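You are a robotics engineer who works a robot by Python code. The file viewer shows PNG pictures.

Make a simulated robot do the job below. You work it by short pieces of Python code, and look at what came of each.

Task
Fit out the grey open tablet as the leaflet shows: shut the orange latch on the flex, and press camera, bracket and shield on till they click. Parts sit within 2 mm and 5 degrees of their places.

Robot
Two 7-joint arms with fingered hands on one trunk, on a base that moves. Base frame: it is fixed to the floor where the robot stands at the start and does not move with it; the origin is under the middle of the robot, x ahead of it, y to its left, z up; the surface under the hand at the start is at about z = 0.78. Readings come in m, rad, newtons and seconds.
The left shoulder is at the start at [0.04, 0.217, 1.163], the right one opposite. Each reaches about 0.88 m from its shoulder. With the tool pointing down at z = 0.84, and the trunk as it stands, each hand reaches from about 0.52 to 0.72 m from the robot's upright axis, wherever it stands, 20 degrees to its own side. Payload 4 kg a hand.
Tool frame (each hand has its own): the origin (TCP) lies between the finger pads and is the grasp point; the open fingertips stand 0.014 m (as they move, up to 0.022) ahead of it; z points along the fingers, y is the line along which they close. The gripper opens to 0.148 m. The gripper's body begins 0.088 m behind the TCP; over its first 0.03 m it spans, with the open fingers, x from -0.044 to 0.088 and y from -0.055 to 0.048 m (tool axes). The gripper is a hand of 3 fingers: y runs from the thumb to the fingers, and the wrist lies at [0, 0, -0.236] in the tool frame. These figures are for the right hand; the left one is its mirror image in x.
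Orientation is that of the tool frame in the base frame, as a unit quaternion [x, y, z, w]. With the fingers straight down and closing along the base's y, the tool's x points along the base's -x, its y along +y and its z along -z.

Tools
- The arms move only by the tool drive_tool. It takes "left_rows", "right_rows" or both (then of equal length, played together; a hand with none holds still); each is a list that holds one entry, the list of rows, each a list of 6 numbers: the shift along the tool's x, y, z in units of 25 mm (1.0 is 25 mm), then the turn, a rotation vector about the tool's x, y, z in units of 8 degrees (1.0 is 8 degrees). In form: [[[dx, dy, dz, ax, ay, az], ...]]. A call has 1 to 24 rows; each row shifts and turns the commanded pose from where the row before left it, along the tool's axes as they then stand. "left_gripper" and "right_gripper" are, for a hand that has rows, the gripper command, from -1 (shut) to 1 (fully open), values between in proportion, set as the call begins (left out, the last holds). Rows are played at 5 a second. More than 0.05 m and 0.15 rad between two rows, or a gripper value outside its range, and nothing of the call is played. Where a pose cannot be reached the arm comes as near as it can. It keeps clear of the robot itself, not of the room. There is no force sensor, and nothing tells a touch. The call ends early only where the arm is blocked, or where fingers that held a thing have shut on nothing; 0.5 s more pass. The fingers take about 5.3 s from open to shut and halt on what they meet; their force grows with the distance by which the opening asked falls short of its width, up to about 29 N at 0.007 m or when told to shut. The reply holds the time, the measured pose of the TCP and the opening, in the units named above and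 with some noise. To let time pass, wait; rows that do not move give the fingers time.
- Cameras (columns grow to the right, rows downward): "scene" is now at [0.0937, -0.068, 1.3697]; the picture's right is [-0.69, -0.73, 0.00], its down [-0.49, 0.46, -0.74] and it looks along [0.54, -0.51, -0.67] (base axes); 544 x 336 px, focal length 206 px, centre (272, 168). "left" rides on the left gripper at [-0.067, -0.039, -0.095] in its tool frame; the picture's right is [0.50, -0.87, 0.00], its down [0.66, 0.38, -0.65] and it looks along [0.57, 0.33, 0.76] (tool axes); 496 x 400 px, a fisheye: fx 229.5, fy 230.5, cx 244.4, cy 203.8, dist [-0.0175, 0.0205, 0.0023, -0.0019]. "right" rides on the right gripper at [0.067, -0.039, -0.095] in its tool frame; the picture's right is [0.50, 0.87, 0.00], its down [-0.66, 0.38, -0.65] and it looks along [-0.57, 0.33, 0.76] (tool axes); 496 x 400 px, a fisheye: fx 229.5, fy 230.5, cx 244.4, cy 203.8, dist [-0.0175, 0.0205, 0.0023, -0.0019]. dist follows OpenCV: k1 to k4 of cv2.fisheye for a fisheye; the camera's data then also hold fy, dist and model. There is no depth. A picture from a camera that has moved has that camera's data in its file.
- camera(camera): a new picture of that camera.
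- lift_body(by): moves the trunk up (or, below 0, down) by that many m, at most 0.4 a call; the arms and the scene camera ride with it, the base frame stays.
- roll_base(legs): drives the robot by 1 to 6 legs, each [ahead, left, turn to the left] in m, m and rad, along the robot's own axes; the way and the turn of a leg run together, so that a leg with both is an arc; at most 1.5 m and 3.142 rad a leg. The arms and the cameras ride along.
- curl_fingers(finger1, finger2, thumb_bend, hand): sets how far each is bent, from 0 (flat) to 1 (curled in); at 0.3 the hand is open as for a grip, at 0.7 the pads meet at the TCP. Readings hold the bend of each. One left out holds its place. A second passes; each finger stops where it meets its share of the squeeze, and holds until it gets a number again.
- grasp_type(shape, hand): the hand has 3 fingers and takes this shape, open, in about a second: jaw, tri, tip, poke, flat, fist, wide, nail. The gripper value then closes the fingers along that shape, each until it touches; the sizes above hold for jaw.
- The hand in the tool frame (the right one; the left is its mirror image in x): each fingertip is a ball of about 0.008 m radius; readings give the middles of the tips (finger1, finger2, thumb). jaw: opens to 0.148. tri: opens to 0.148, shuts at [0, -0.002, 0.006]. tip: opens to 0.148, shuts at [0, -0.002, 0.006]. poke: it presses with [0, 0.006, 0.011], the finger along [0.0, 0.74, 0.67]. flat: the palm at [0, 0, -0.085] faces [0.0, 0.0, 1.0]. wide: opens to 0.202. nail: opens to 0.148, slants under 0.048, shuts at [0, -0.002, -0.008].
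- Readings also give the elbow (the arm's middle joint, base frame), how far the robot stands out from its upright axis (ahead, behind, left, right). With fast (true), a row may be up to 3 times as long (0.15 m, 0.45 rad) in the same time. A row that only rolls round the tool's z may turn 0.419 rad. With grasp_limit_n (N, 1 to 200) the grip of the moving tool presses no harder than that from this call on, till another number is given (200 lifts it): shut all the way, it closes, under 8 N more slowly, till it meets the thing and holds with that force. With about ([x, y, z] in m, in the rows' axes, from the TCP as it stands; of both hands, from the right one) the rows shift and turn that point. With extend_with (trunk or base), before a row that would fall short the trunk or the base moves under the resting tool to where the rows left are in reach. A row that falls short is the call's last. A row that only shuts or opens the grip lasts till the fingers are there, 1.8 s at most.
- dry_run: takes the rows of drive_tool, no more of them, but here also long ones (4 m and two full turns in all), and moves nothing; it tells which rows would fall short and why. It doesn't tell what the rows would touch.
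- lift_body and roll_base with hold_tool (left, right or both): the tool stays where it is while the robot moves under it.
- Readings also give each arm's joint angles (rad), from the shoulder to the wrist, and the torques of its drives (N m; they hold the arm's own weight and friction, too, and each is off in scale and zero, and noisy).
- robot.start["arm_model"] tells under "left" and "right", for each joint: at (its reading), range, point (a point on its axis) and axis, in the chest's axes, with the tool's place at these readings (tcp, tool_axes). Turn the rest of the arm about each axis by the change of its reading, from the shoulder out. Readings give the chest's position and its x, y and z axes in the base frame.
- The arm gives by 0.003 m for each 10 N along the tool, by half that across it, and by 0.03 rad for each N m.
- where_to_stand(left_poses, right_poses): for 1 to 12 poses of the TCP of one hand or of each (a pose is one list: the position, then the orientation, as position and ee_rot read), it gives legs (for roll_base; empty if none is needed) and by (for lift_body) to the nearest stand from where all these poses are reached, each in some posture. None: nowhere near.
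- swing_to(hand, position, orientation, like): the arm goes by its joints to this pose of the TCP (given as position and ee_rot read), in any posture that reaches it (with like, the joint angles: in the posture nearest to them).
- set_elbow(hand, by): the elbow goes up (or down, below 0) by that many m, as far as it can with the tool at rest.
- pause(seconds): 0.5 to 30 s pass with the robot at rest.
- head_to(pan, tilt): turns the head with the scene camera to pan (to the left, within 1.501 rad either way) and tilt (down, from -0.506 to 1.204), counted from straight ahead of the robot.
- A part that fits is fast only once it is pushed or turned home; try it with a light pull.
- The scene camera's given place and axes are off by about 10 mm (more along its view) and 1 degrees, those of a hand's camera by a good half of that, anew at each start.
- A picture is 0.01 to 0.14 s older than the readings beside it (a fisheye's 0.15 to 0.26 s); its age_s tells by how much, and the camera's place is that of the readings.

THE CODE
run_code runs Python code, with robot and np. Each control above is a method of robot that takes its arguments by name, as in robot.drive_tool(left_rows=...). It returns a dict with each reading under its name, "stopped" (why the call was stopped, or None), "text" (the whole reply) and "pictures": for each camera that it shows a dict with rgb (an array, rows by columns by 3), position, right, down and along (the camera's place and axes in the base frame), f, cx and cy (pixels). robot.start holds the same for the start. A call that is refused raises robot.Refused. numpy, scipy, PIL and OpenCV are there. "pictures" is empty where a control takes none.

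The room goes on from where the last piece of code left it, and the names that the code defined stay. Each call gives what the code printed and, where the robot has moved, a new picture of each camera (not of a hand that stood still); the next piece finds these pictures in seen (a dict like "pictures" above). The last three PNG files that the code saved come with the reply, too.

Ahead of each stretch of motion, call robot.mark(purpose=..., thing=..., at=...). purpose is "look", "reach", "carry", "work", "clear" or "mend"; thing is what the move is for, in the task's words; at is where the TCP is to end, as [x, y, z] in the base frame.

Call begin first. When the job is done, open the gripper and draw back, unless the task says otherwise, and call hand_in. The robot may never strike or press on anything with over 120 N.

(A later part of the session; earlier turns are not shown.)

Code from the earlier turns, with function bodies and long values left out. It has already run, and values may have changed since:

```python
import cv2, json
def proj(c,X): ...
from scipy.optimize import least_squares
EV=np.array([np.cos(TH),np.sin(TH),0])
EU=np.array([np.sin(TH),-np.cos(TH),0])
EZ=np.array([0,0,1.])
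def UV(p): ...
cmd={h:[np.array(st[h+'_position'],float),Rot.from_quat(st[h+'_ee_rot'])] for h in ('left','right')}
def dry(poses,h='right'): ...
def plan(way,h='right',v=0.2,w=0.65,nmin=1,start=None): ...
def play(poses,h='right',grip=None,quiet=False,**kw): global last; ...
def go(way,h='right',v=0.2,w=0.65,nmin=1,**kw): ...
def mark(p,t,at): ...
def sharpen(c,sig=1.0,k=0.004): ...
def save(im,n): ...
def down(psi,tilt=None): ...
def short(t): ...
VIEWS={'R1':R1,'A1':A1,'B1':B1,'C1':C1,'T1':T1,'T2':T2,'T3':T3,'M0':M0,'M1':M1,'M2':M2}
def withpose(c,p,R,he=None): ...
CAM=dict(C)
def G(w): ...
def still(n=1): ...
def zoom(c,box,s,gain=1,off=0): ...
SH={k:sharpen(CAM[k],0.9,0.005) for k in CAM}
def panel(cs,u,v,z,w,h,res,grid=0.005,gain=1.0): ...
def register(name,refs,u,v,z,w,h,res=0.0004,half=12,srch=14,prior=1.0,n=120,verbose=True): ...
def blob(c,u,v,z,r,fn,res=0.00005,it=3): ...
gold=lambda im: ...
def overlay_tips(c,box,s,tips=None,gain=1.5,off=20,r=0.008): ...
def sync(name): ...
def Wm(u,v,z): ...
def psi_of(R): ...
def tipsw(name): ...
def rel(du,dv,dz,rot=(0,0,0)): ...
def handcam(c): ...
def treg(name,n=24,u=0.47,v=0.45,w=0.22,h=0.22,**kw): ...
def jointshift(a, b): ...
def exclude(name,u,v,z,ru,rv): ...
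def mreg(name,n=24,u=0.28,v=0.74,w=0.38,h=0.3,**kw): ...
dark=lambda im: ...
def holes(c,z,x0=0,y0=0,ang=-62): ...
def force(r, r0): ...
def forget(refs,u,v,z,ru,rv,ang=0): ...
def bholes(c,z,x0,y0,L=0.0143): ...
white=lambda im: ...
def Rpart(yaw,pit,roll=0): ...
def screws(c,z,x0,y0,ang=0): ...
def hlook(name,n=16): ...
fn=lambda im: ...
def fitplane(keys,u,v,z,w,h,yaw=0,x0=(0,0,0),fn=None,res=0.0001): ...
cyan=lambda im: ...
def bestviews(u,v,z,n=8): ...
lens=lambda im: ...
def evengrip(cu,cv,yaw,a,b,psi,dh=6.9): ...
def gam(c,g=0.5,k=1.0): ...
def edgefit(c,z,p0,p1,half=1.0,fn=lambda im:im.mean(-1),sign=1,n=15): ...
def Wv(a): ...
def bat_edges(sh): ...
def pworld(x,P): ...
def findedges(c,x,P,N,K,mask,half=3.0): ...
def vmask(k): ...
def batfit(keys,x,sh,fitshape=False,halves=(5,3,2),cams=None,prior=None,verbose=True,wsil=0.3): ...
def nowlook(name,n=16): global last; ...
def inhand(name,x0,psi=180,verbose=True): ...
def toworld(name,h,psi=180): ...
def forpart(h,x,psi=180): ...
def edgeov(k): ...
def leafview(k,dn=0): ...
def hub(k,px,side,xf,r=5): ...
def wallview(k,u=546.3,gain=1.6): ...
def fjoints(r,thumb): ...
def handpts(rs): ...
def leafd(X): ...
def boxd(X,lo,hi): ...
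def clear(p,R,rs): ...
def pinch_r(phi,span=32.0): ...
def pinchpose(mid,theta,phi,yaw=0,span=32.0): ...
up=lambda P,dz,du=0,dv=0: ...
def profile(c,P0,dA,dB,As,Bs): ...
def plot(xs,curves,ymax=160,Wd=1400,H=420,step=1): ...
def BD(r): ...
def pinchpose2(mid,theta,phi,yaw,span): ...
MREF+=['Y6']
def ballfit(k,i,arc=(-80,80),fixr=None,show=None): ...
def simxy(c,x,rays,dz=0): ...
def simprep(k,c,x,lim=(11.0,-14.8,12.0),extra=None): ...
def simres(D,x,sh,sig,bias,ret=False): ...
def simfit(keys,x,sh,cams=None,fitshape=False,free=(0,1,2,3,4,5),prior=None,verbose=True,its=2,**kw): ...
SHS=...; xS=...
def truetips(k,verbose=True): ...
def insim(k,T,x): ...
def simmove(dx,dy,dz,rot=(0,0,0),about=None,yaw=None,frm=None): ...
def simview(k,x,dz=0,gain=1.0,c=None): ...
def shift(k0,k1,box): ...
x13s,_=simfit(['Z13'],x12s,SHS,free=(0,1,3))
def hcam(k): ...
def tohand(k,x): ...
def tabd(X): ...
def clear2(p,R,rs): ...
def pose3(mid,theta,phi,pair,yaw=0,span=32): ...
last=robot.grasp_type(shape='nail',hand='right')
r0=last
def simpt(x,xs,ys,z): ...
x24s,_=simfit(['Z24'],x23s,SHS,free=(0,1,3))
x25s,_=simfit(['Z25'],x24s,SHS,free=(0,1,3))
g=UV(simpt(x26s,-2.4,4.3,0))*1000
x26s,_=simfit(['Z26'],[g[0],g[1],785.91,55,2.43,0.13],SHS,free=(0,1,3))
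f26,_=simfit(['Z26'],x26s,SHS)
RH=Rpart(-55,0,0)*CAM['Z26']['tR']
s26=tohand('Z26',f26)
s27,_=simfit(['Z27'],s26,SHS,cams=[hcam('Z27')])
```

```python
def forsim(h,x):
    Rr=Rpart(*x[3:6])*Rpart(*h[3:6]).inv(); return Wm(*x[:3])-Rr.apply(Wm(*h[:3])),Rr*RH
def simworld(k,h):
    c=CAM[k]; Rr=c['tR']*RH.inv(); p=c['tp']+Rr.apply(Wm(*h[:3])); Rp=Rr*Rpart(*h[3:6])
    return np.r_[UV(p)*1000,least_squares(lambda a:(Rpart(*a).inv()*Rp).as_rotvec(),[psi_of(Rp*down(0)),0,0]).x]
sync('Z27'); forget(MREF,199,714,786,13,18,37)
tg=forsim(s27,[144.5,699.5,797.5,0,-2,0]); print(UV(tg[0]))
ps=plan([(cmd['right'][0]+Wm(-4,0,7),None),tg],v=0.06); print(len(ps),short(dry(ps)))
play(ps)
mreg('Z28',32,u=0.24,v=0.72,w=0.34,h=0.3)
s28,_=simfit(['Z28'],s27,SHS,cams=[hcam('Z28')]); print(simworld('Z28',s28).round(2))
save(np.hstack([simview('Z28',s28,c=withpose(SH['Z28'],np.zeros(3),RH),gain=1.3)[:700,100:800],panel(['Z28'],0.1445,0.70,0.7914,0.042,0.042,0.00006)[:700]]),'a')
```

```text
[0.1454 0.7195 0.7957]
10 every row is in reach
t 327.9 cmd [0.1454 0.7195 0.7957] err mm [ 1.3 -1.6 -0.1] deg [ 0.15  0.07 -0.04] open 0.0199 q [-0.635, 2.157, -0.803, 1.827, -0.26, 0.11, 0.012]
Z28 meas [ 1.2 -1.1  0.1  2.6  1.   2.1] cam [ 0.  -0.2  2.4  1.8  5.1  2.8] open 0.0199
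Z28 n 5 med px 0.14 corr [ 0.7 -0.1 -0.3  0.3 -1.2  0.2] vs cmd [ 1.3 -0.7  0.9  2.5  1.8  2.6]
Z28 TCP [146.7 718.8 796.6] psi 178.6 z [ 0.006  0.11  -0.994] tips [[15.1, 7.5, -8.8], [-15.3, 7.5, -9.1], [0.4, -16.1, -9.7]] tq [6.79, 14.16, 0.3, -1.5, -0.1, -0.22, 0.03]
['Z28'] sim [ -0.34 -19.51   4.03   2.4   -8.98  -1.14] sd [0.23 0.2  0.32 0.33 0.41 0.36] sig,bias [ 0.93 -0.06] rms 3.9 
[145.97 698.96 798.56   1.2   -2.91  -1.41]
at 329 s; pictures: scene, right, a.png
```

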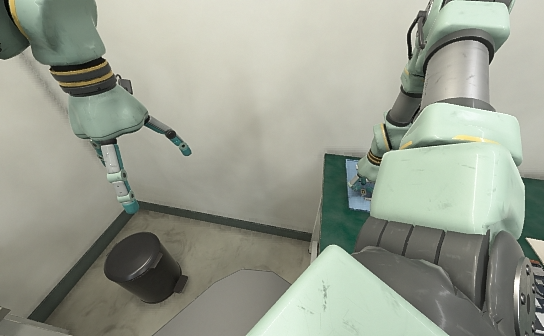

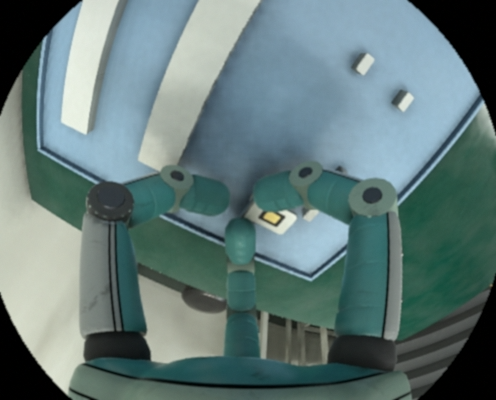

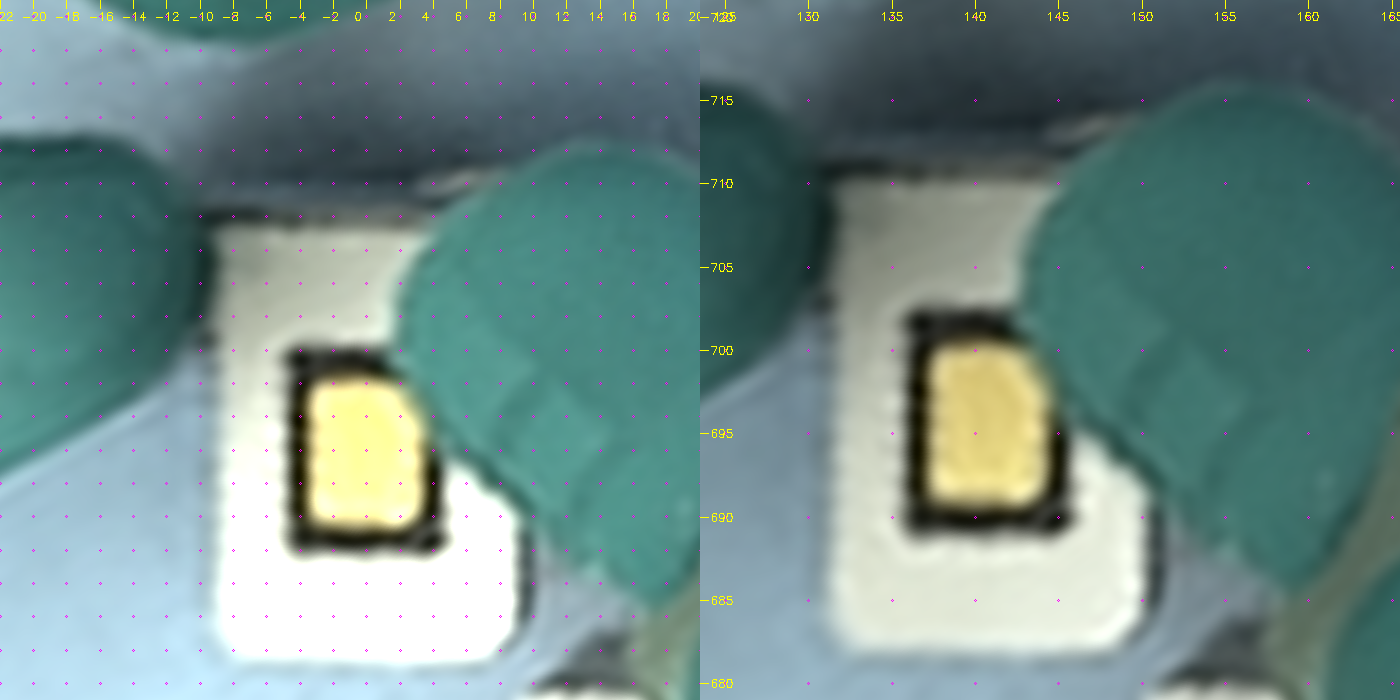

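```python
sync('Z28')
go([forsim(s28,[144.6,700.3,793.9,0,-2.5,-0.7])],v=0.02,nmin=2)
mreg('Z29',24,u=0.24,v=0.72,w=0.34,h=0.3)
s29,_=simfit(['Z29'],s28,SHS,cams=[hcam('Z29')]); w29=simworld('Z29',s29); print(w29.round(2))
if abs(w29[0]-144.6)<1.3 and abs(w29[1]-700.3)<1.6 and w29[2]<795:
    mark('clear','SIM tray',Wm(145,720,820))
    play(still(1),grip=G(0.028))
    go([rel(0,0,8)],v=0.04,nmin=2)
    mreg('Z30',32,u=0.24,v=0.72,w=0.34,h=0.3)
    save(panel(['Z30'],0.1445,0.70,0.793,0.06,0.05,0.00008,gain=1.2),'a')
```

```text
t 332.0 cmd [0.1457 0.7201 0.7921] err mm [-1.3  1.3  0.5] deg [-0.12 -0.18  0.09] open 0.0199 q [-0.644, 2.145, -0.791, 1.817, -0.251, 0.103, 0.023]
Z29 meas [-1.3  1.3  0.4 -2.1 -3.2  1.5] cam [-2.2  1.2  0.6 -2.2 -1.8  4.3] open 0.0199
Z29 n 3 med px 0.1 corr [ 0.9 -0.5  0.1  0.2 -0.  -0.3] vs cmd [-0.9  0.7  0.6 -1.9 -2.5  2.6]
Z29 TCP [144.9 720.8 792.7] psi 177.4 z [-0.002  0.115 -0.993] tips [[15.1, 7.5, -8.8], [-15.3, 7.5, -9.1], [0.4, -16.1, -9.7]] tq [6.71, 14.01, 0.04, -0.97, -0.15, -0.24, 0.02]
['Z29'] sim [ -0.27 -19.44   4.21   1.93  -9.02  -1.03] sd [0.23 0.2  0.31 0.33 0.42 0.38] sig,bias [0.97 0.02] rms 3.8 
[143.86 701.03 794.77  -0.32  -2.65  -0.69]
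t 334.0 cmd [0.1457 0.7201 0.7921] err mm [-1.1  1.4  0. ] deg [-0.12 -0.18  0.09] open 0.0267 q [-0.644, 2.143, -0.791, 1.817, -0.251, 0.101, 0.023]
t 334.8 cmd [0.1457 0.7201 0.8001] err mm [-1.5  0.1 -0.8] deg [-0.12 -0.18  0.09] open 0.027 q [-0.618, 2.157, -0.812, 1.829, -0.253, 0.112, 0.017]
Z30 meas [-1.5  0.2 -0.9 -2.1 -3.2  1.5] cam [-2.1  1.2 -0.7 -1.4 -3.2  3.3] open 0.027
Z30 n 10 med px 0.14 corr [ 1.2 -0.4 -0.2 -0.2 -0.7  0.2] vs cmd [-0.6  0.3 -1.  -1.9 -3.9  2.6]
Z30 TCP [145.1 720.4 799.1] psi 177.4 z [-0.     0.115 -0.993] tips [[18.8, 10.9, -8.2], [-19.2, 10.4, -8.2], [-0.6, -21.9, -7.6]] tq [6.49, 15.28, 0.27, -1.28, -0.1, -0.2, -0.03]
at 335 s; pictures: scene, right, a.png
```

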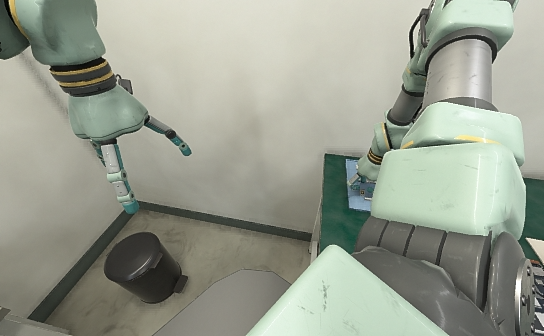

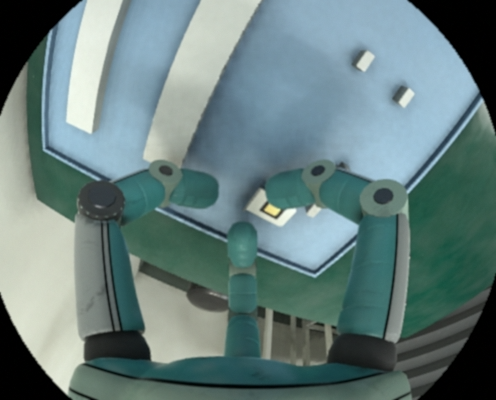

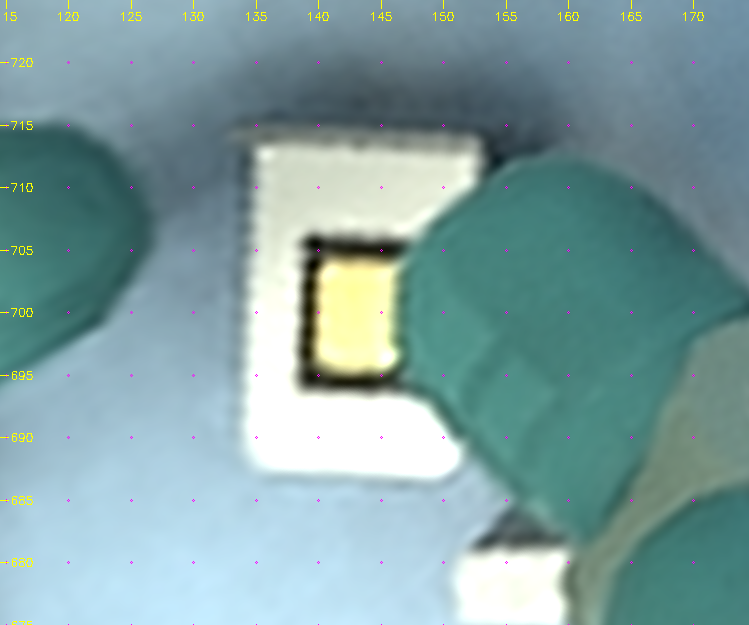

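```python
x30s,_=simfit(['Z30'],[143.4,700,793,-1.5,0,0],SHS,its=3)
sync('Z30'); MREF+=['Z17']; forget(['Z17'],199,714,786,13,18,37)
mid=UV(simpt(x30s,0,14.6,795.3))*1000; pk=pose3(mid,30,12,(0,1),yaw=90+x30s[3]); print(mid,UV(pk[0]))
mark('reach','SIM tray',pk[0])
ps=plan([(cmd['right'][0]+Wm(-2,0,12),None),up(pk,14)],v=0.1); print(len(ps),short(dry(ps)))
play(ps,grasp_limit_n=10)
last=robot.curl_fingers(finger1=BD(29),finger2=BD(14.5),thumb_bend=BD(11.5),hand='right')
mreg('Z31',32,u=0.2,v=0.74,w=0.26,h=0.3); print(last['right_bend'])
x31s,_=simfit(['Z31'],x30s,SHS,its=3); simfit(['Z30','Z31'],x30s,SHS)
print(insim('Z31',np.array(last['right_fingertips']),x31s))
save(overlay_tips(SH['Z31'],np.array([170,130,330,290]),6,gain=1.0,off=0),'a')
```

```text
['Z30'] sim [143.5  700.02 793.36  -1.91  -0.95  -1.07] sd [0.38 0.2  0.5  0.39 0.55 0.68] sig,bias [ 0.95 -0.03] rms 3.0 
[143.9859 714.6118 795.3   ] [0.1366 0.7186 0.8041]
5 every row is in reach
t 336.6 cmd [0.1366 0.7186 0.8181] err mm [0.3 0.7 1.9] deg [-0.03  0.06 -0.35] open 0.027 q [-0.709, 2.22, -0.838, 2.169, -0.042, -0.766, 0.089]
Z31 meas [-0.3  0.7  1.9 -2.2  2.1 -5.9] cam [-0.4  1.1  2.4 -4.   5.2 -3.1] open 0.0106
Z31 n 15 med px 0.18 corr [ 0.6 -0.7 -1.4 -1.  -1.1  1.4] vs cmd [ 0.2  0.2  0.8 -4.1  2.5 -3. ]
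Z31 TCP [136.8 718.8 818.9] psi -168.4 z [ 0.016  0.496 -0.868] tips [[19.4, 11.7, 0.0], [-8.0, 4.7, -3.1], [-0.4, -4.7, -2.7]] tq [6.64, 12.59, -0.51, 0.22, -0.06, -0.53, -0.02]
[0.64, 0.72, 0.68]
['Z31'] sim [146.18 700.76 799.15  -1.97  -1.74  -7.75] sd [0.97 0.33 2.43 0.46 1.33 1.97] sig,bias [ 0.9  -0.01] rms 4.2 
['Z30', 'Z31'] sim [143.88 700.14 793.75  -1.97  -0.35  -0.6 ] sd [0.07 0.03 0.09 0.28 0.31 0.6 ] sig,bias [ 0.95 -0.04 -0.04] rms 4.3 
[[ 11.43  11.22 815.17]
 [-16.82  10.74 818.5 ]
 [-11.31  20.28 823.49]]
at 338 s; pictures: scene, right, a.png
```

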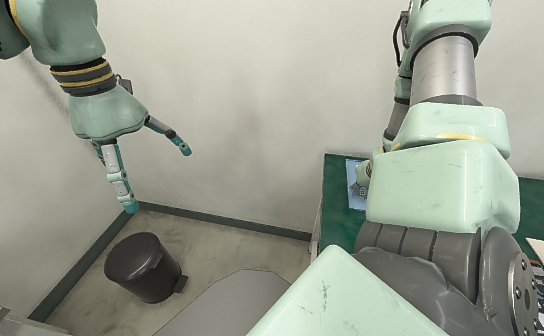

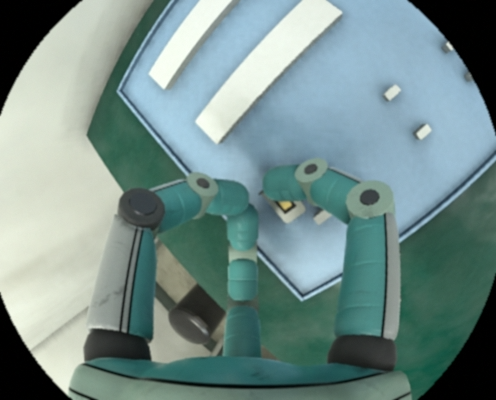

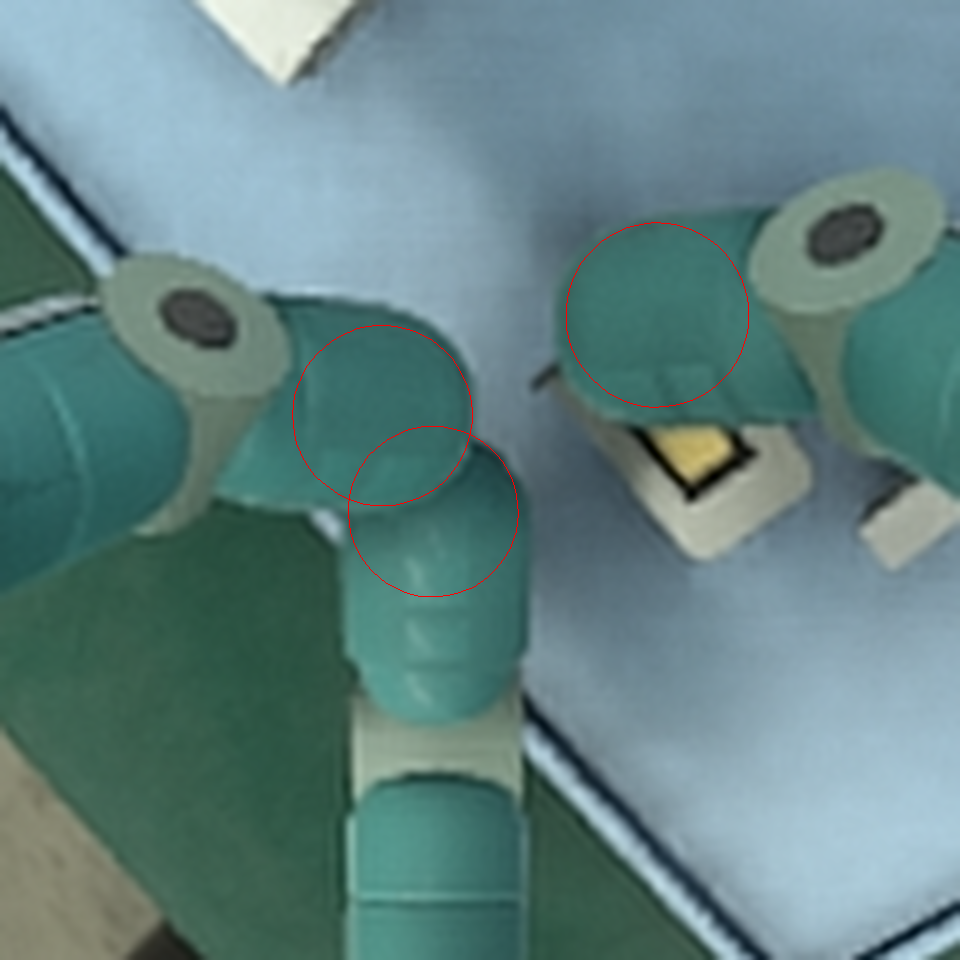

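```python
x31s=np.array([143.88,700.14,793.6,-1.97,-0.35,-0.6])
sync('Z31')
go([up(pk,36)],v=0.1,nmin=2)
last=robot.grasp_type(shape='jaw',hand='right')
ps=plan([up(pk,30)],nmin=10)+plan([up(pk,14)],nmin=9,start=up(pk,30))
play(ps,grip=G(0.042))
last=robot.curl_fingers(finger1=BD(29),finger2=BD(14.5),thumb_bend=BD(11.5),hand='right')
last=robot.pause(seconds=0.5)
mreg('Z32',32,u=0.2,v=0.74,w=0.26,h=0.3); print(last['right_bend'])
x32s,_=simfit(['Z32'],x31s,SHS,its=3); simfit(['Z30','Z32'],x31s,SHS)
print(insim('Z32',np.array(last['right_fingertips']),x32s))
T32=truetips('Z32'); print(insim('Z32',T32,x32s))
save(overlay_tips(SH['Z32'],np.array([170,130,330,290]),6,gain=1.0,off=0),'a')
```

```text
t 339.5 cmd [0.1366 0.7186 0.8401] err mm [ 0.4 -0.9  0.5] deg [-0.13  0.12 -0.34] open 0.0218 q [-0.639, 2.265, -0.895, 2.197, -0.073, -0.728, 0.096]
t 346.4 cmd [0.1366 0.7186 0.8181] err mm [-0.1 -1.5  0.8] deg [-0.24  0.16 -0.24] open 0.0422 q [-0.702, 2.213, -0.84, 2.171, -0.037, -0.768, 0.077]
Z32 meas [-0.5 -1.4  1.  -4.2  2.8 -4.2] cam [-1.1 -0.4  2.1 -2.5  4.2 -0.4] open 0.0223
Z32 n 14 med px 0.14 corr [ 1.2 -0.3 -1.4 -1.1 -1.2 -0.1] vs cmd [ 0.5 -1.2  0.1 -4.4  2.3 -2.4]
Z32 TCP [137.1 717.4 818.2] psi -168.4 z [ 0.016  0.496 -0.868] tips [[25.7, 15.4, 5.8], [-13.8, 7.6, 5.8], [0.5, -11.5, 6.0]] tq [6.51, 12.33, -0.53, 0.17, -0.09, -0.45, 0.03]
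[0.58, 0.66, 0.68]
['Z32'] sim [144.39 699.91 794.8   -2.72   2.07  -1.34] sd [0.14 0.03 0.35 0.24 0.57 0.42] sig,bias [ 0.95 -0.04] rms 3.9 
['Z30', 'Z32'] sim [143.69 699.85 793.21  -2.46   0.27   1.28] sd [0.03 0.02 0.07 0.19 0.33 0.35] sig,bias [ 0.96 -0.06 -0.04] rms 4.7 
[[ 20.23  11.85 808.28]
 [-20.02  10.87 808.08]
 [-10.2   29.89 818.63]]
tip 0 [-1.3   0.89] 0.06
tip 1 [-1.28  0.47] 0.12
[[ 20.79  12.53 808.1 ]
 [-19.65  10.66 807.84]
 [-10.2   29.89 818.63]]
at 349 s; pictures: scene, right, a.png
```

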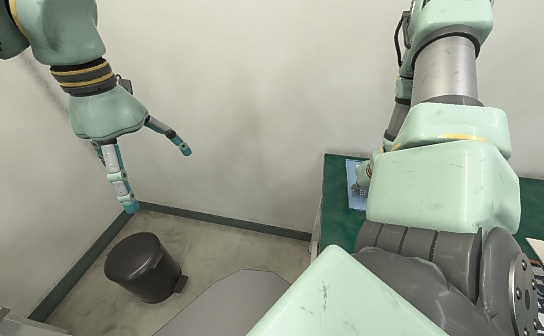

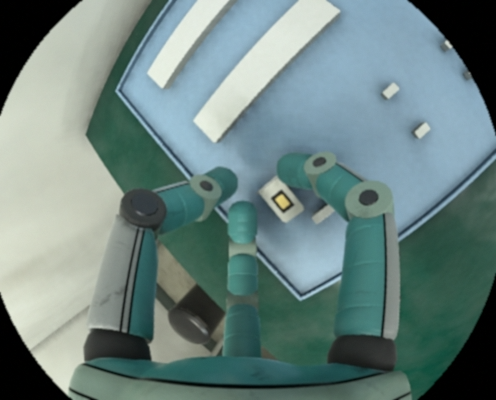

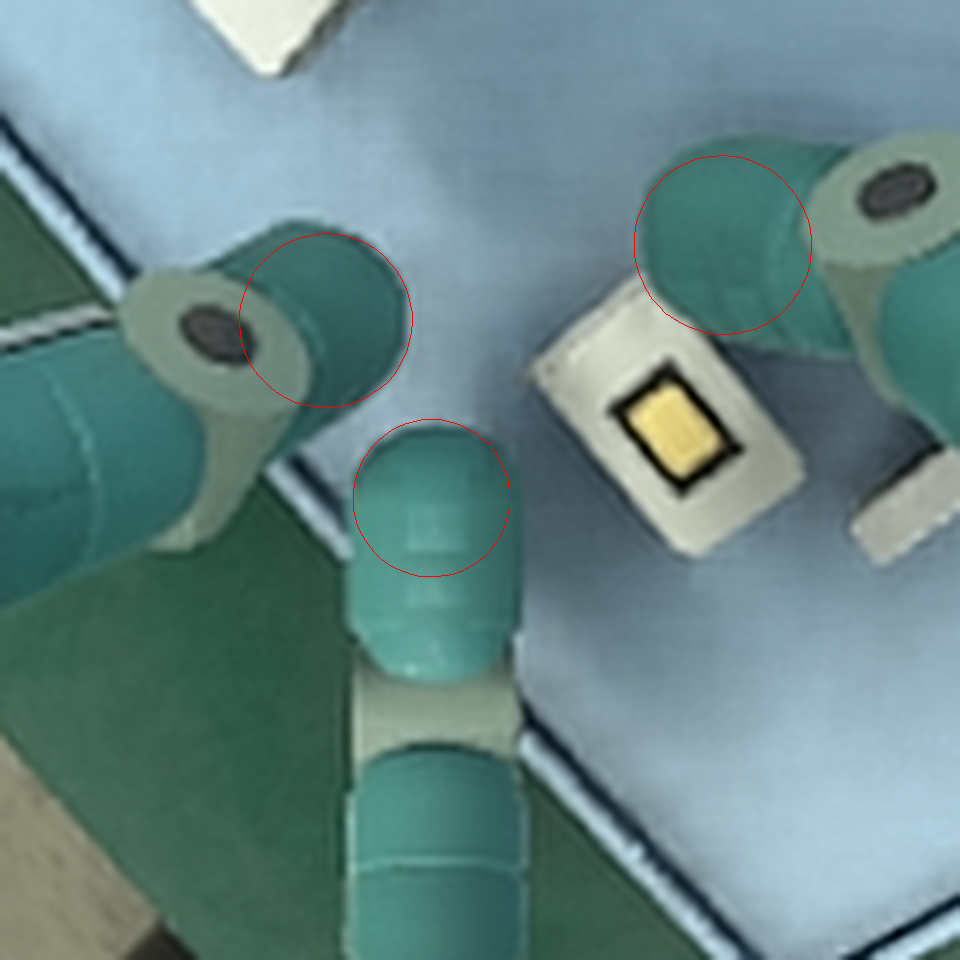

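```python
for k in ['Z32','Z30','Z13']:
    for pr in (1,5):
        register(k,MREF,0.22,0.74,0.7905,0.30,0.3,res=0.0003,half=12,srch=14,n=600,prior=pr)
        simfit([k],x31s if k!='Z13' else x13s,SHS)
simfit(['Z30','Z32'],x31s,SHS)
save(np.hstack([simview(k,x,gain=1.2)[:,100:800] for k,x in [('Z32',simfit(['Z32'],x31s,SHS)[0]),('V2',xS)]]),'a')
```

```text
Z32 n 15 med px 0.14 corr [ 1.2 -0.4 -1.4 -0.3 -1.1  0.5] vs cmd [ 0.4 -1.3  0.1 -3.6  2.4 -1.8]
['Z32'] sim [144.38 699.85 794.84  -2.69   2.11  -1.33] sd [0.14 0.03 0.35 0.24 0.57 0.42] sig,bias [ 0.95 -0.04] rms 3.9 
Z32 n 15 med px 0.14 corr [ 1.1 -0.4 -1.6 -1.7 -3.8  0.8] vs cmd [ 0.4 -1.3 -0.1 -5.1 -0.3 -1.4]
['Z32'] sim [144.37 699.81 794.65  -2.66   2.04  -1.49] sd [0.14 0.03 0.35 0.24 0.57 0.42] sig,bias [ 0.95 -0.04] rms 3.9 
Z30 n 12 med px 0.19 corr [ 1.  -0.3 -0.5 -0.9 -0.4  1. ] vs cmd [-0.7  0.4 -1.3 -2.6 -3.6  3.5]
['Z30'] sim [143.4  700.05 793.05  -1.86  -1.    -1.06] sd [0.38 0.2  0.5  0.39 0.55 0.68] sig,bias [ 0.96 -0.03] rms 3.0 
Z30 n 12 med px 0.2 corr [ 1.  -0.4 -0.6 -2.8 -0.7  2.5] vs cmd [-0.7  0.3 -1.4 -4.6 -3.9  5. ]
['Z30'] sim [143.43 699.93 792.97  -1.77  -1.11  -1.08] sd [0.38 0.2  0.5  0.39 0.55 0.68] sig,bias [ 0.96 -0.03] rms 3.0 
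Z13 n 15 med px 0.16 corr [ 1.1  0.4 -1.2 -0.1 -2.2 -0. ] vs cmd [ 1.9  0.4  1.   3.5 -3.7 -3.6]
['Z13'] sim [199.97 714.61 786.31  34.65   2.16   0.45] sd [0.07 0.07 0.22 0.18 0.41 0.28] sig,bias [ 0.93 -0.06] rms 5.0 
Z13 n 15 med px 0.14 corr [ 0.9  0.5 -1.5 -3.9 -6.8  0.8] vs cmd [ 1.7  0.4  0.7 -0.4 -8.3 -2.7]
['Z13'] sim [199.86 714.61 786.08  34.7    1.83   0.36] sd [0.07 0.07 0.22 0.18 0.41 0.28] sig,bias [ 0.93 -0.06] rms 5.0 
['Z30', 'Z32'] sim [143.54 699.72 792.72  -2.3   -0.04   1.33] sd [0.03 0.02 0.07 0.19 0.33 0.35] sig,bias [ 0.96 -0.05 -0.04] rms 4.6 
['Z32'] sim [144.37 699.81 794.65  -2.66   2.04  -1.49] sd [0.14 0.03 0.35 0.24 0.57 0.42] sig,bias [ 0.95 -0.04] rms 3.9
at 349 s; pictures: a.png
```

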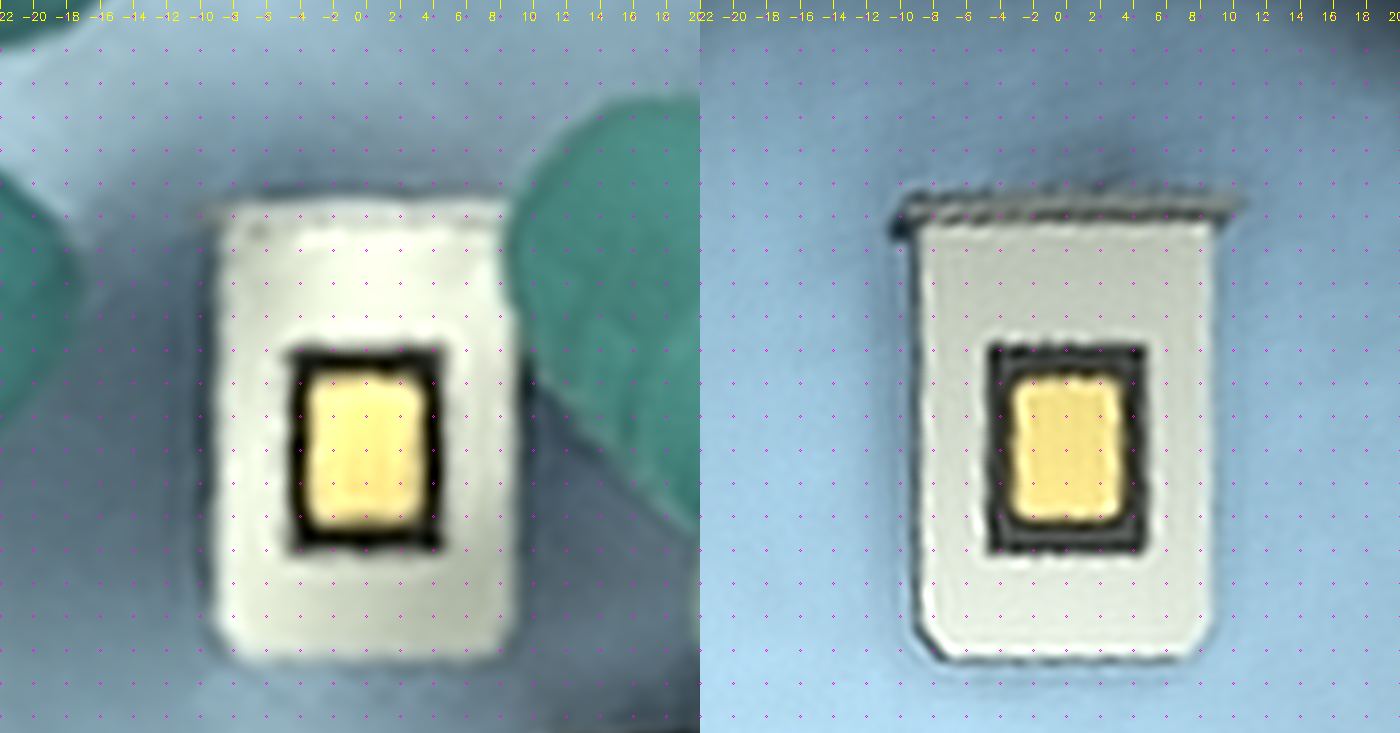

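```python
x32s,_=simfit(['Z32'],[143.6,699.8,792.8,-2.3,0,0],SHS,free=(0,1,3)); print(insim('Z32',T32,x32s))
sync('Z32'); ab=(T32[0]+T32[1])/2
go([simmove(-0.3,1.7,-6,(0,0,-2.0),about=ab,yaw=-2.3),simmove(-0.3,1.7,-13.4,(0,0,-2.0),about=ab,yaw=-2.3)],v=0.02,nmin=4)
mreg('Z33',32,u=0.22,v=0.74,w=0.3,h=0.3,prior=3)
x33s,_=simfit(['Z33'],x32s,SHS,free=(0,1,3)); simfit(['Z33'],x33s,SHS)
print(insim('Z33',np.array(last['right_fingertips']),x33s)); print(insim('Z33',T32,x33s))
save(simview('Z33',x33s,gain=1.1),'a')
```

```text
['Z32'] sim [143.63 699.66 792.8   -2.03   0.     0.  ] sd [0.01 0.01 0.16] sig,bias [ 0.95 -0.04] rms 4.1 
[[ 21.63  12.48 808.01]
 [-18.83  11.05 807.64]
 [ -9.2   30.19 818.44]]
t 349.7 cmd [0.1369 0.7193 0.8046] err mm [ 1.  -0.3  0.8] deg [0.23 0.24 0.1 ] open 0.0223 q [-0.752, 2.189, -0.785, 2.145, 0.014, -0.78, 0.07]
Z33 meas [ 1.  -0.4  0.9  4.1  4.2  1.8] cam [-0.8  0.7  1.6  1.9  4.4  4.3] open 0.0223
Z33 n 12 med px 0.12 corr [ 0.2  0.2 -1.4 -4.   0.5  2.6] vs cmd [ 0.3  0.4 -0.2 -1.1  4.8  5.7]
Z33 TCP [137.3 719.7 804.5] psi -170.1 z [ 0.028  0.494 -0.869] tips [[25.7, 15.4, 5.8], [-13.8, 7.6, 5.8], [0.5, -11.5, 6.0]] tq [6.95, 12.2, -0.91, 0.55, -0.07, -0.48, -0.01]
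['Z33'] sim [143.74 699.78 792.8   -2.02   0.     0.  ] sd [0.02 0.01 0.16] sig,bias [1.02 0.  ] rms 3.8 
['Z33'] sim [144.25 699.88 793.94  -2.32   0.99  -0.31] sd [0.16 0.03 0.36 0.28 0.66 0.46] sig,bias [1.02 0.  ] rms 3.7 
[[ 20.96  13.24 794.49]
 [-19.29  13.89 794.37]
 [ -8.69  32.52 804.86]]
[[ 21.55  13.89 794.31]
 [-18.93  13.66 794.14]
 [ -8.69  32.52 804.86]]
at 350 s; pictures: scene, right, a.png
```

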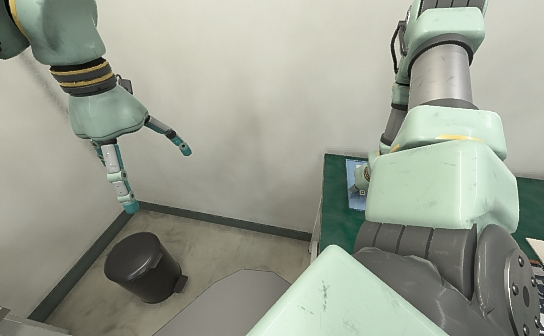

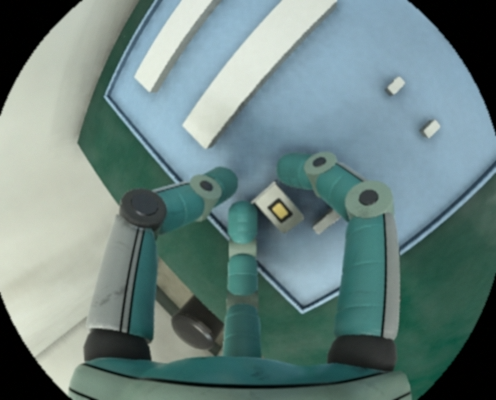

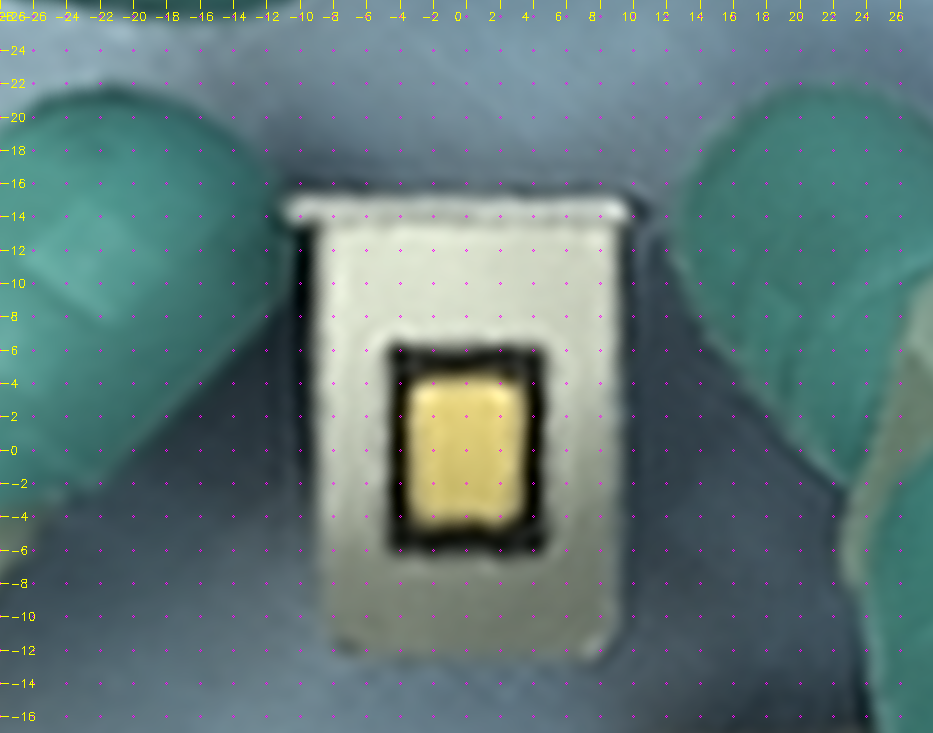

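```python
play(still(1),grasp_limit_n=6,quiet=True)
last=robot.curl_fingers(finger1=BD(26.3),hand='right'); print(insim('Z33',np.array(last['right_fingertips']),x33s))
last=robot.curl_fingers(finger1=BD(18),finger2=BD(9.5),hand='right'); print(insim('Z33',np.array(last['right_fingertips']),x33s))
mreg('Z34',32,u=0.22,v=0.74,w=0.3,h=0.3,prior=3)
g=np.array(blob(SH['Z34'],x33s[0]/1000,x33s[1]/1000+0.001,0.7929,0.007,gold,it=5))*1000
x34s,_=simfit(['Z34'],[*g,792.8,-2,0,0],SHS,free=(0,1,3)); f34,_=simfit(['Z34'],x34s,SHS)
print(insim('Z34',np.array(last['right_fingertips']),x34s),last['right_bend'])
save(simview('Z34',x34s,gain=1.1),'a')
```

```text
[[ 17.62  14.86 794.91]
 [-19.29  13.89 794.37]
 [ -8.69  32.52 804.86]]
[[ 16.38  15.91 794.46]
 [-17.37  15.92 794.4 ]
 [ -8.69  32.52 804.86]]
Z34 meas [ 1.  -0.4  0.9  3.   1.9  4.1] cam [-0.8  0.7  1.7  2.   4.3  4.5] open 0.0152
Z34 n 13 med px 0.14 corr [ 0.2  0.2 -1.5 -3.   1.4  1.9] vs cmd [ 0.3  0.4 -0.2 -0.5  4.5  6.2]
Z34 TCP [137.3 719.6 804.4] psi -170.0 z [ 0.028  0.494 -0.869] tips [[20.4, 11.4, 6.4], [-7.2, 5.1, 5.7], [0.5, -11.5, 6.0]] tq [6.59, 11.87, -0.28, 0.39, -0.07, -0.48, 0.02]
code155:6: RuntimeWarning: invalid value encountered in cast
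  q=proj(c,pworld(x,[[i*12,j,0] for i in(-1,1) for j in(-16,16)])); lo=q.min(0).astype(int); hi=q.max(0).astype(int)+1
Traceback (most recent call last):
  File "code186", line 6, in <module>
    x34s,_=simfit(['Z34'],[*g,792.8,-2,0,0],SHS,free=(0,1,3)); f34,_=simfit(['Z34'],x34s,SHS)
           ~~~~~~^^^^^^^^^^^^^^^^^^^^^^^^^^^^^^^^^^^^^^^^^^^^
  File "code155", line 30, in simfit
    Ds=[simprep(k,c,x,**kw) for k,c in zip(keys,cams)]
        ~~~~~~~^^^^^^^^^^^^
  File "code155", line 10, in simprep
    m=(np.abs(xy[:,0])<lim[0])&(xy[:,1]>lim[1])&(xy[:,1]<lim[2])&~fm[px[:,1],px[:,0]]
                                                                  ~~^^^^^^^^^^^^^^^^^
IndexError: index -9223372036854775808 is out of bounds for axis 0 with size 400
at 353 s; pictures: scene, right
```

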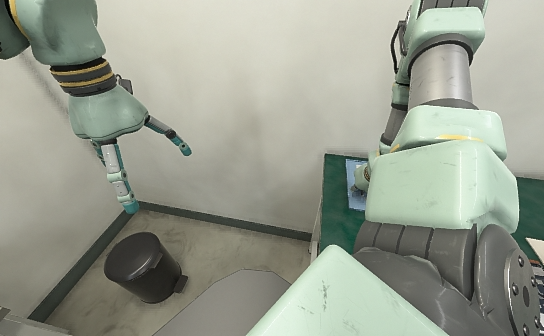

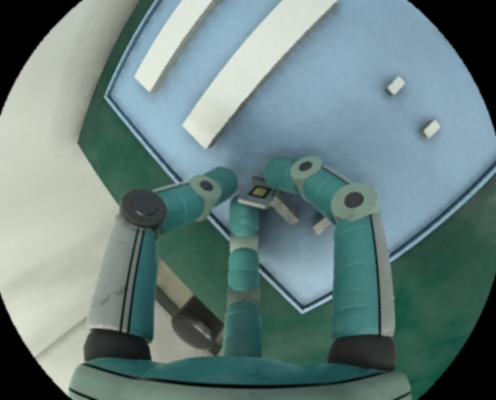

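```python
nowlook('Z35',48); CAM['Z35']=withpose(VIEWS['Z35'],CAM['Z34']['tp'],CAM['Z34']['tR']); SH['Z35']=sharpen(CAM['Z35'],0.9,0.003)
print(insim('Z34',np.array(last['right_fingertips']),x33s))
def simwire(im,c,x,box,s):
    def dr(P,col):
        q=(proj(c,pworld(x,P))-box[:2]+.5)*s-.5; cv2.polylines(im,[q.round().astype(np.int32)],True,col,1)
    dr([(-8.87,13.6,0),(-8.87,-10.7,0),(-6.95,-12.64,0),(6.95,-12.64,0),(8.87,-10.7,0),(8.87,13.6,0)],(255,0,0))
    dr([(-4.73,6.22,0.1),(-4.73,-6.22,0.1),(4.73,-6.22,0.1),(4.73,6.22,0.1)],(255,0,255))
    for y in (13.6,14.9): dr([(-9.8,y,1.1),(9.8,y,1.1),(9.8,y,-2.5),(-9.8,y,-2.5)],(255,255,0))
    return im
box=np.array([215,150,305,240])
save(np.hstack([zoom(SH[k],box,9,1.6,0) for k in ['Z34','Z35']]),'a')
```

```text
Z35 meas [ 1.  -0.4  0.9  3.   1.9  4.1] cam [-0.8  0.7  1.7  2.   4.3  4.5] open 0.0152
[[ 15.06  16.14 795.37]
 [-13.24  16.96 796.3 ]
 [ -8.68  32.48 804.85]]
at 353 s; pictures: a.png
```

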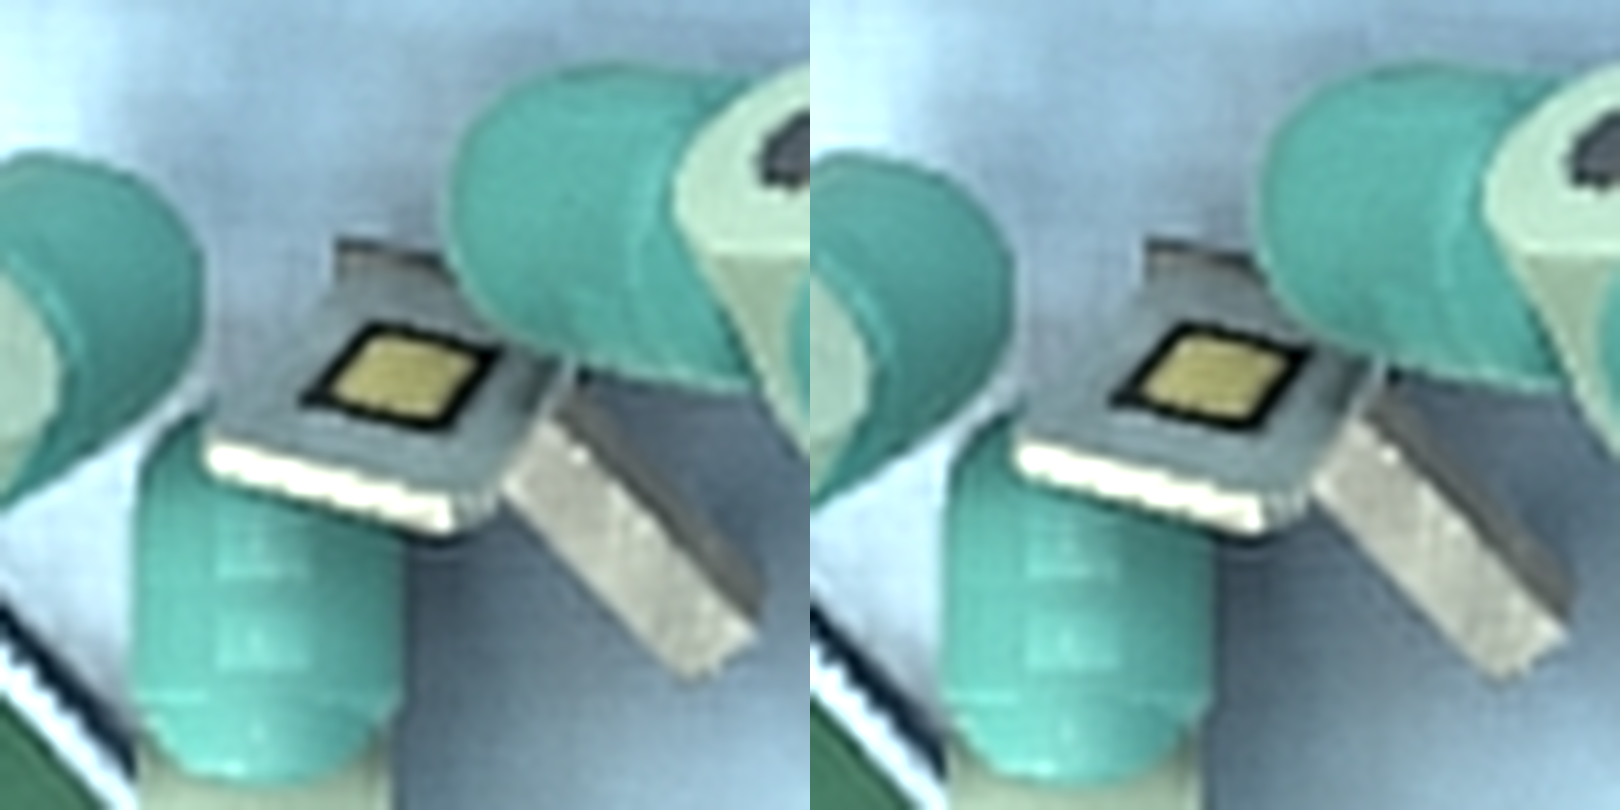

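```python
Z=lambda X,Y:(215+(X+.5)/9-.5,150+(Y+.5)/9-.5)
Pm=np.array([(-4.73,6.22,.1),(4.73,6.22,.1),(4.73,-6.22,.1),(-4.73,-6.22,.1),(-9.8,14.9,1.1),(-6.95,-12.64,0),(6.95,-12.64,0)])
qq=np.array([Z(372,320),Z(505,347),Z(445,432),Z(298,405),Z(337,240),Z(208,440),Z(452,497)])
s=least_squares(lambda x:(proj(CAM['Z35'],pworld(x,Pm))-qq).ravel(),[144,712,800,-50,-50,0]); print(s.x.round(1),np.abs(s.fun).max())
x35=s.x
for nm,p in [('ear L top',(-9.8,14.9,1.1)),('ear L bot',(-9.8,14.9,-2.5)),('ear R top',(9.8,14.9,1.1)),('ear R bot',(9.8,14.9,-2.5)),('nose L',(-8,-12,0)),('nose R',(8,-12,0))]:
    print(nm,(UV(pworld(x35,[p])[0])*1000).round(1))
tw=tipsw('Z34'); print(tw.round(1)); Rp=Rpart(*x35[3:]); print('tips in SIM frame',(UV(Rp.inv().apply(Wv(tw)-Wm(*x35[:3])))*1000).round(1))
print('axes',UV(Rp.apply(EU)).round(2),UV(Rp.apply(EV)).round(2),UV(Rp.apply(EZ)).round(2))
save(simwire(zoom(SH['Z35'],box,9,1.6,0),CAM['Z35'],x35,box,9),'a')
```

```text
[146.8 715.6 801.4 -51.1 -81.4   2.3] 0.7101286464221062
ear L top [143.5 725.5 786.9]
ear L bot [140.7 723.4 786.4]
ear R top [155.2 709.8 786.8]
ear R bot [152.4 707.7 786.2]
nose L [140.6 720.9 813.3]
nose R [150.1 708.  813.2]
[[159.4 715.4 795.4]
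 [131.1 717.2 796.3]
 [136.2 732.5 804.9]]
tips in SIM frame [[  7.7   7.4   9. ]
 [-10.6   3.4 -12.2]
 [-19.9  -3.    2.2]]
axes [ 0.6  -0.8  -0.01] [ 0.12  0.09 -0.99] [0.79 0.59 0.15]
at 353 s; pictures: a.png
```

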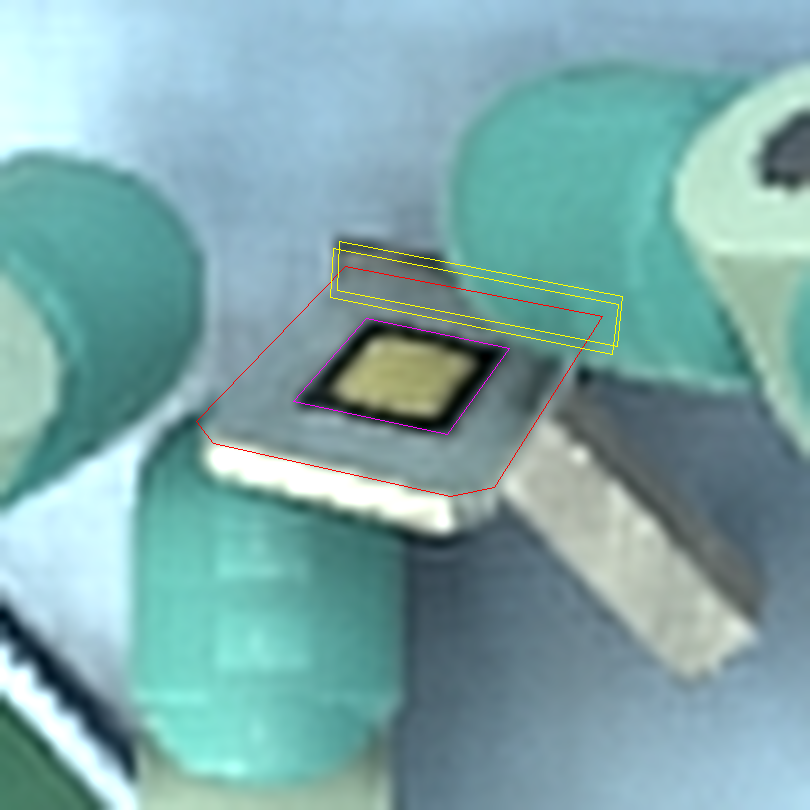

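```python
c=SH['Z35']
save(zoom(c,(0,0,496,400),2,1.3,0),'a')
q=proj(CAM['Z35'],Wm(*x35[:3]))[0]; print(q)
box=(int(q[0])-60,int(q[1])-55,int(q[0])+60,int(q[1])+55)
im=zoom(c,box,8,1.5,10); save(im,'b')
r=robot.camera(camera='scene'); save(cv2.resize(r['pictures']['scene']['rgb'],None,fx=2,fy=2,interpolation=cv2.INTER_CUBIC),'c')
print(r['text'])
```

```text
[259.4764 191.1962]
taken
at 353 s; pictures: a.png, b.png, c.png
```

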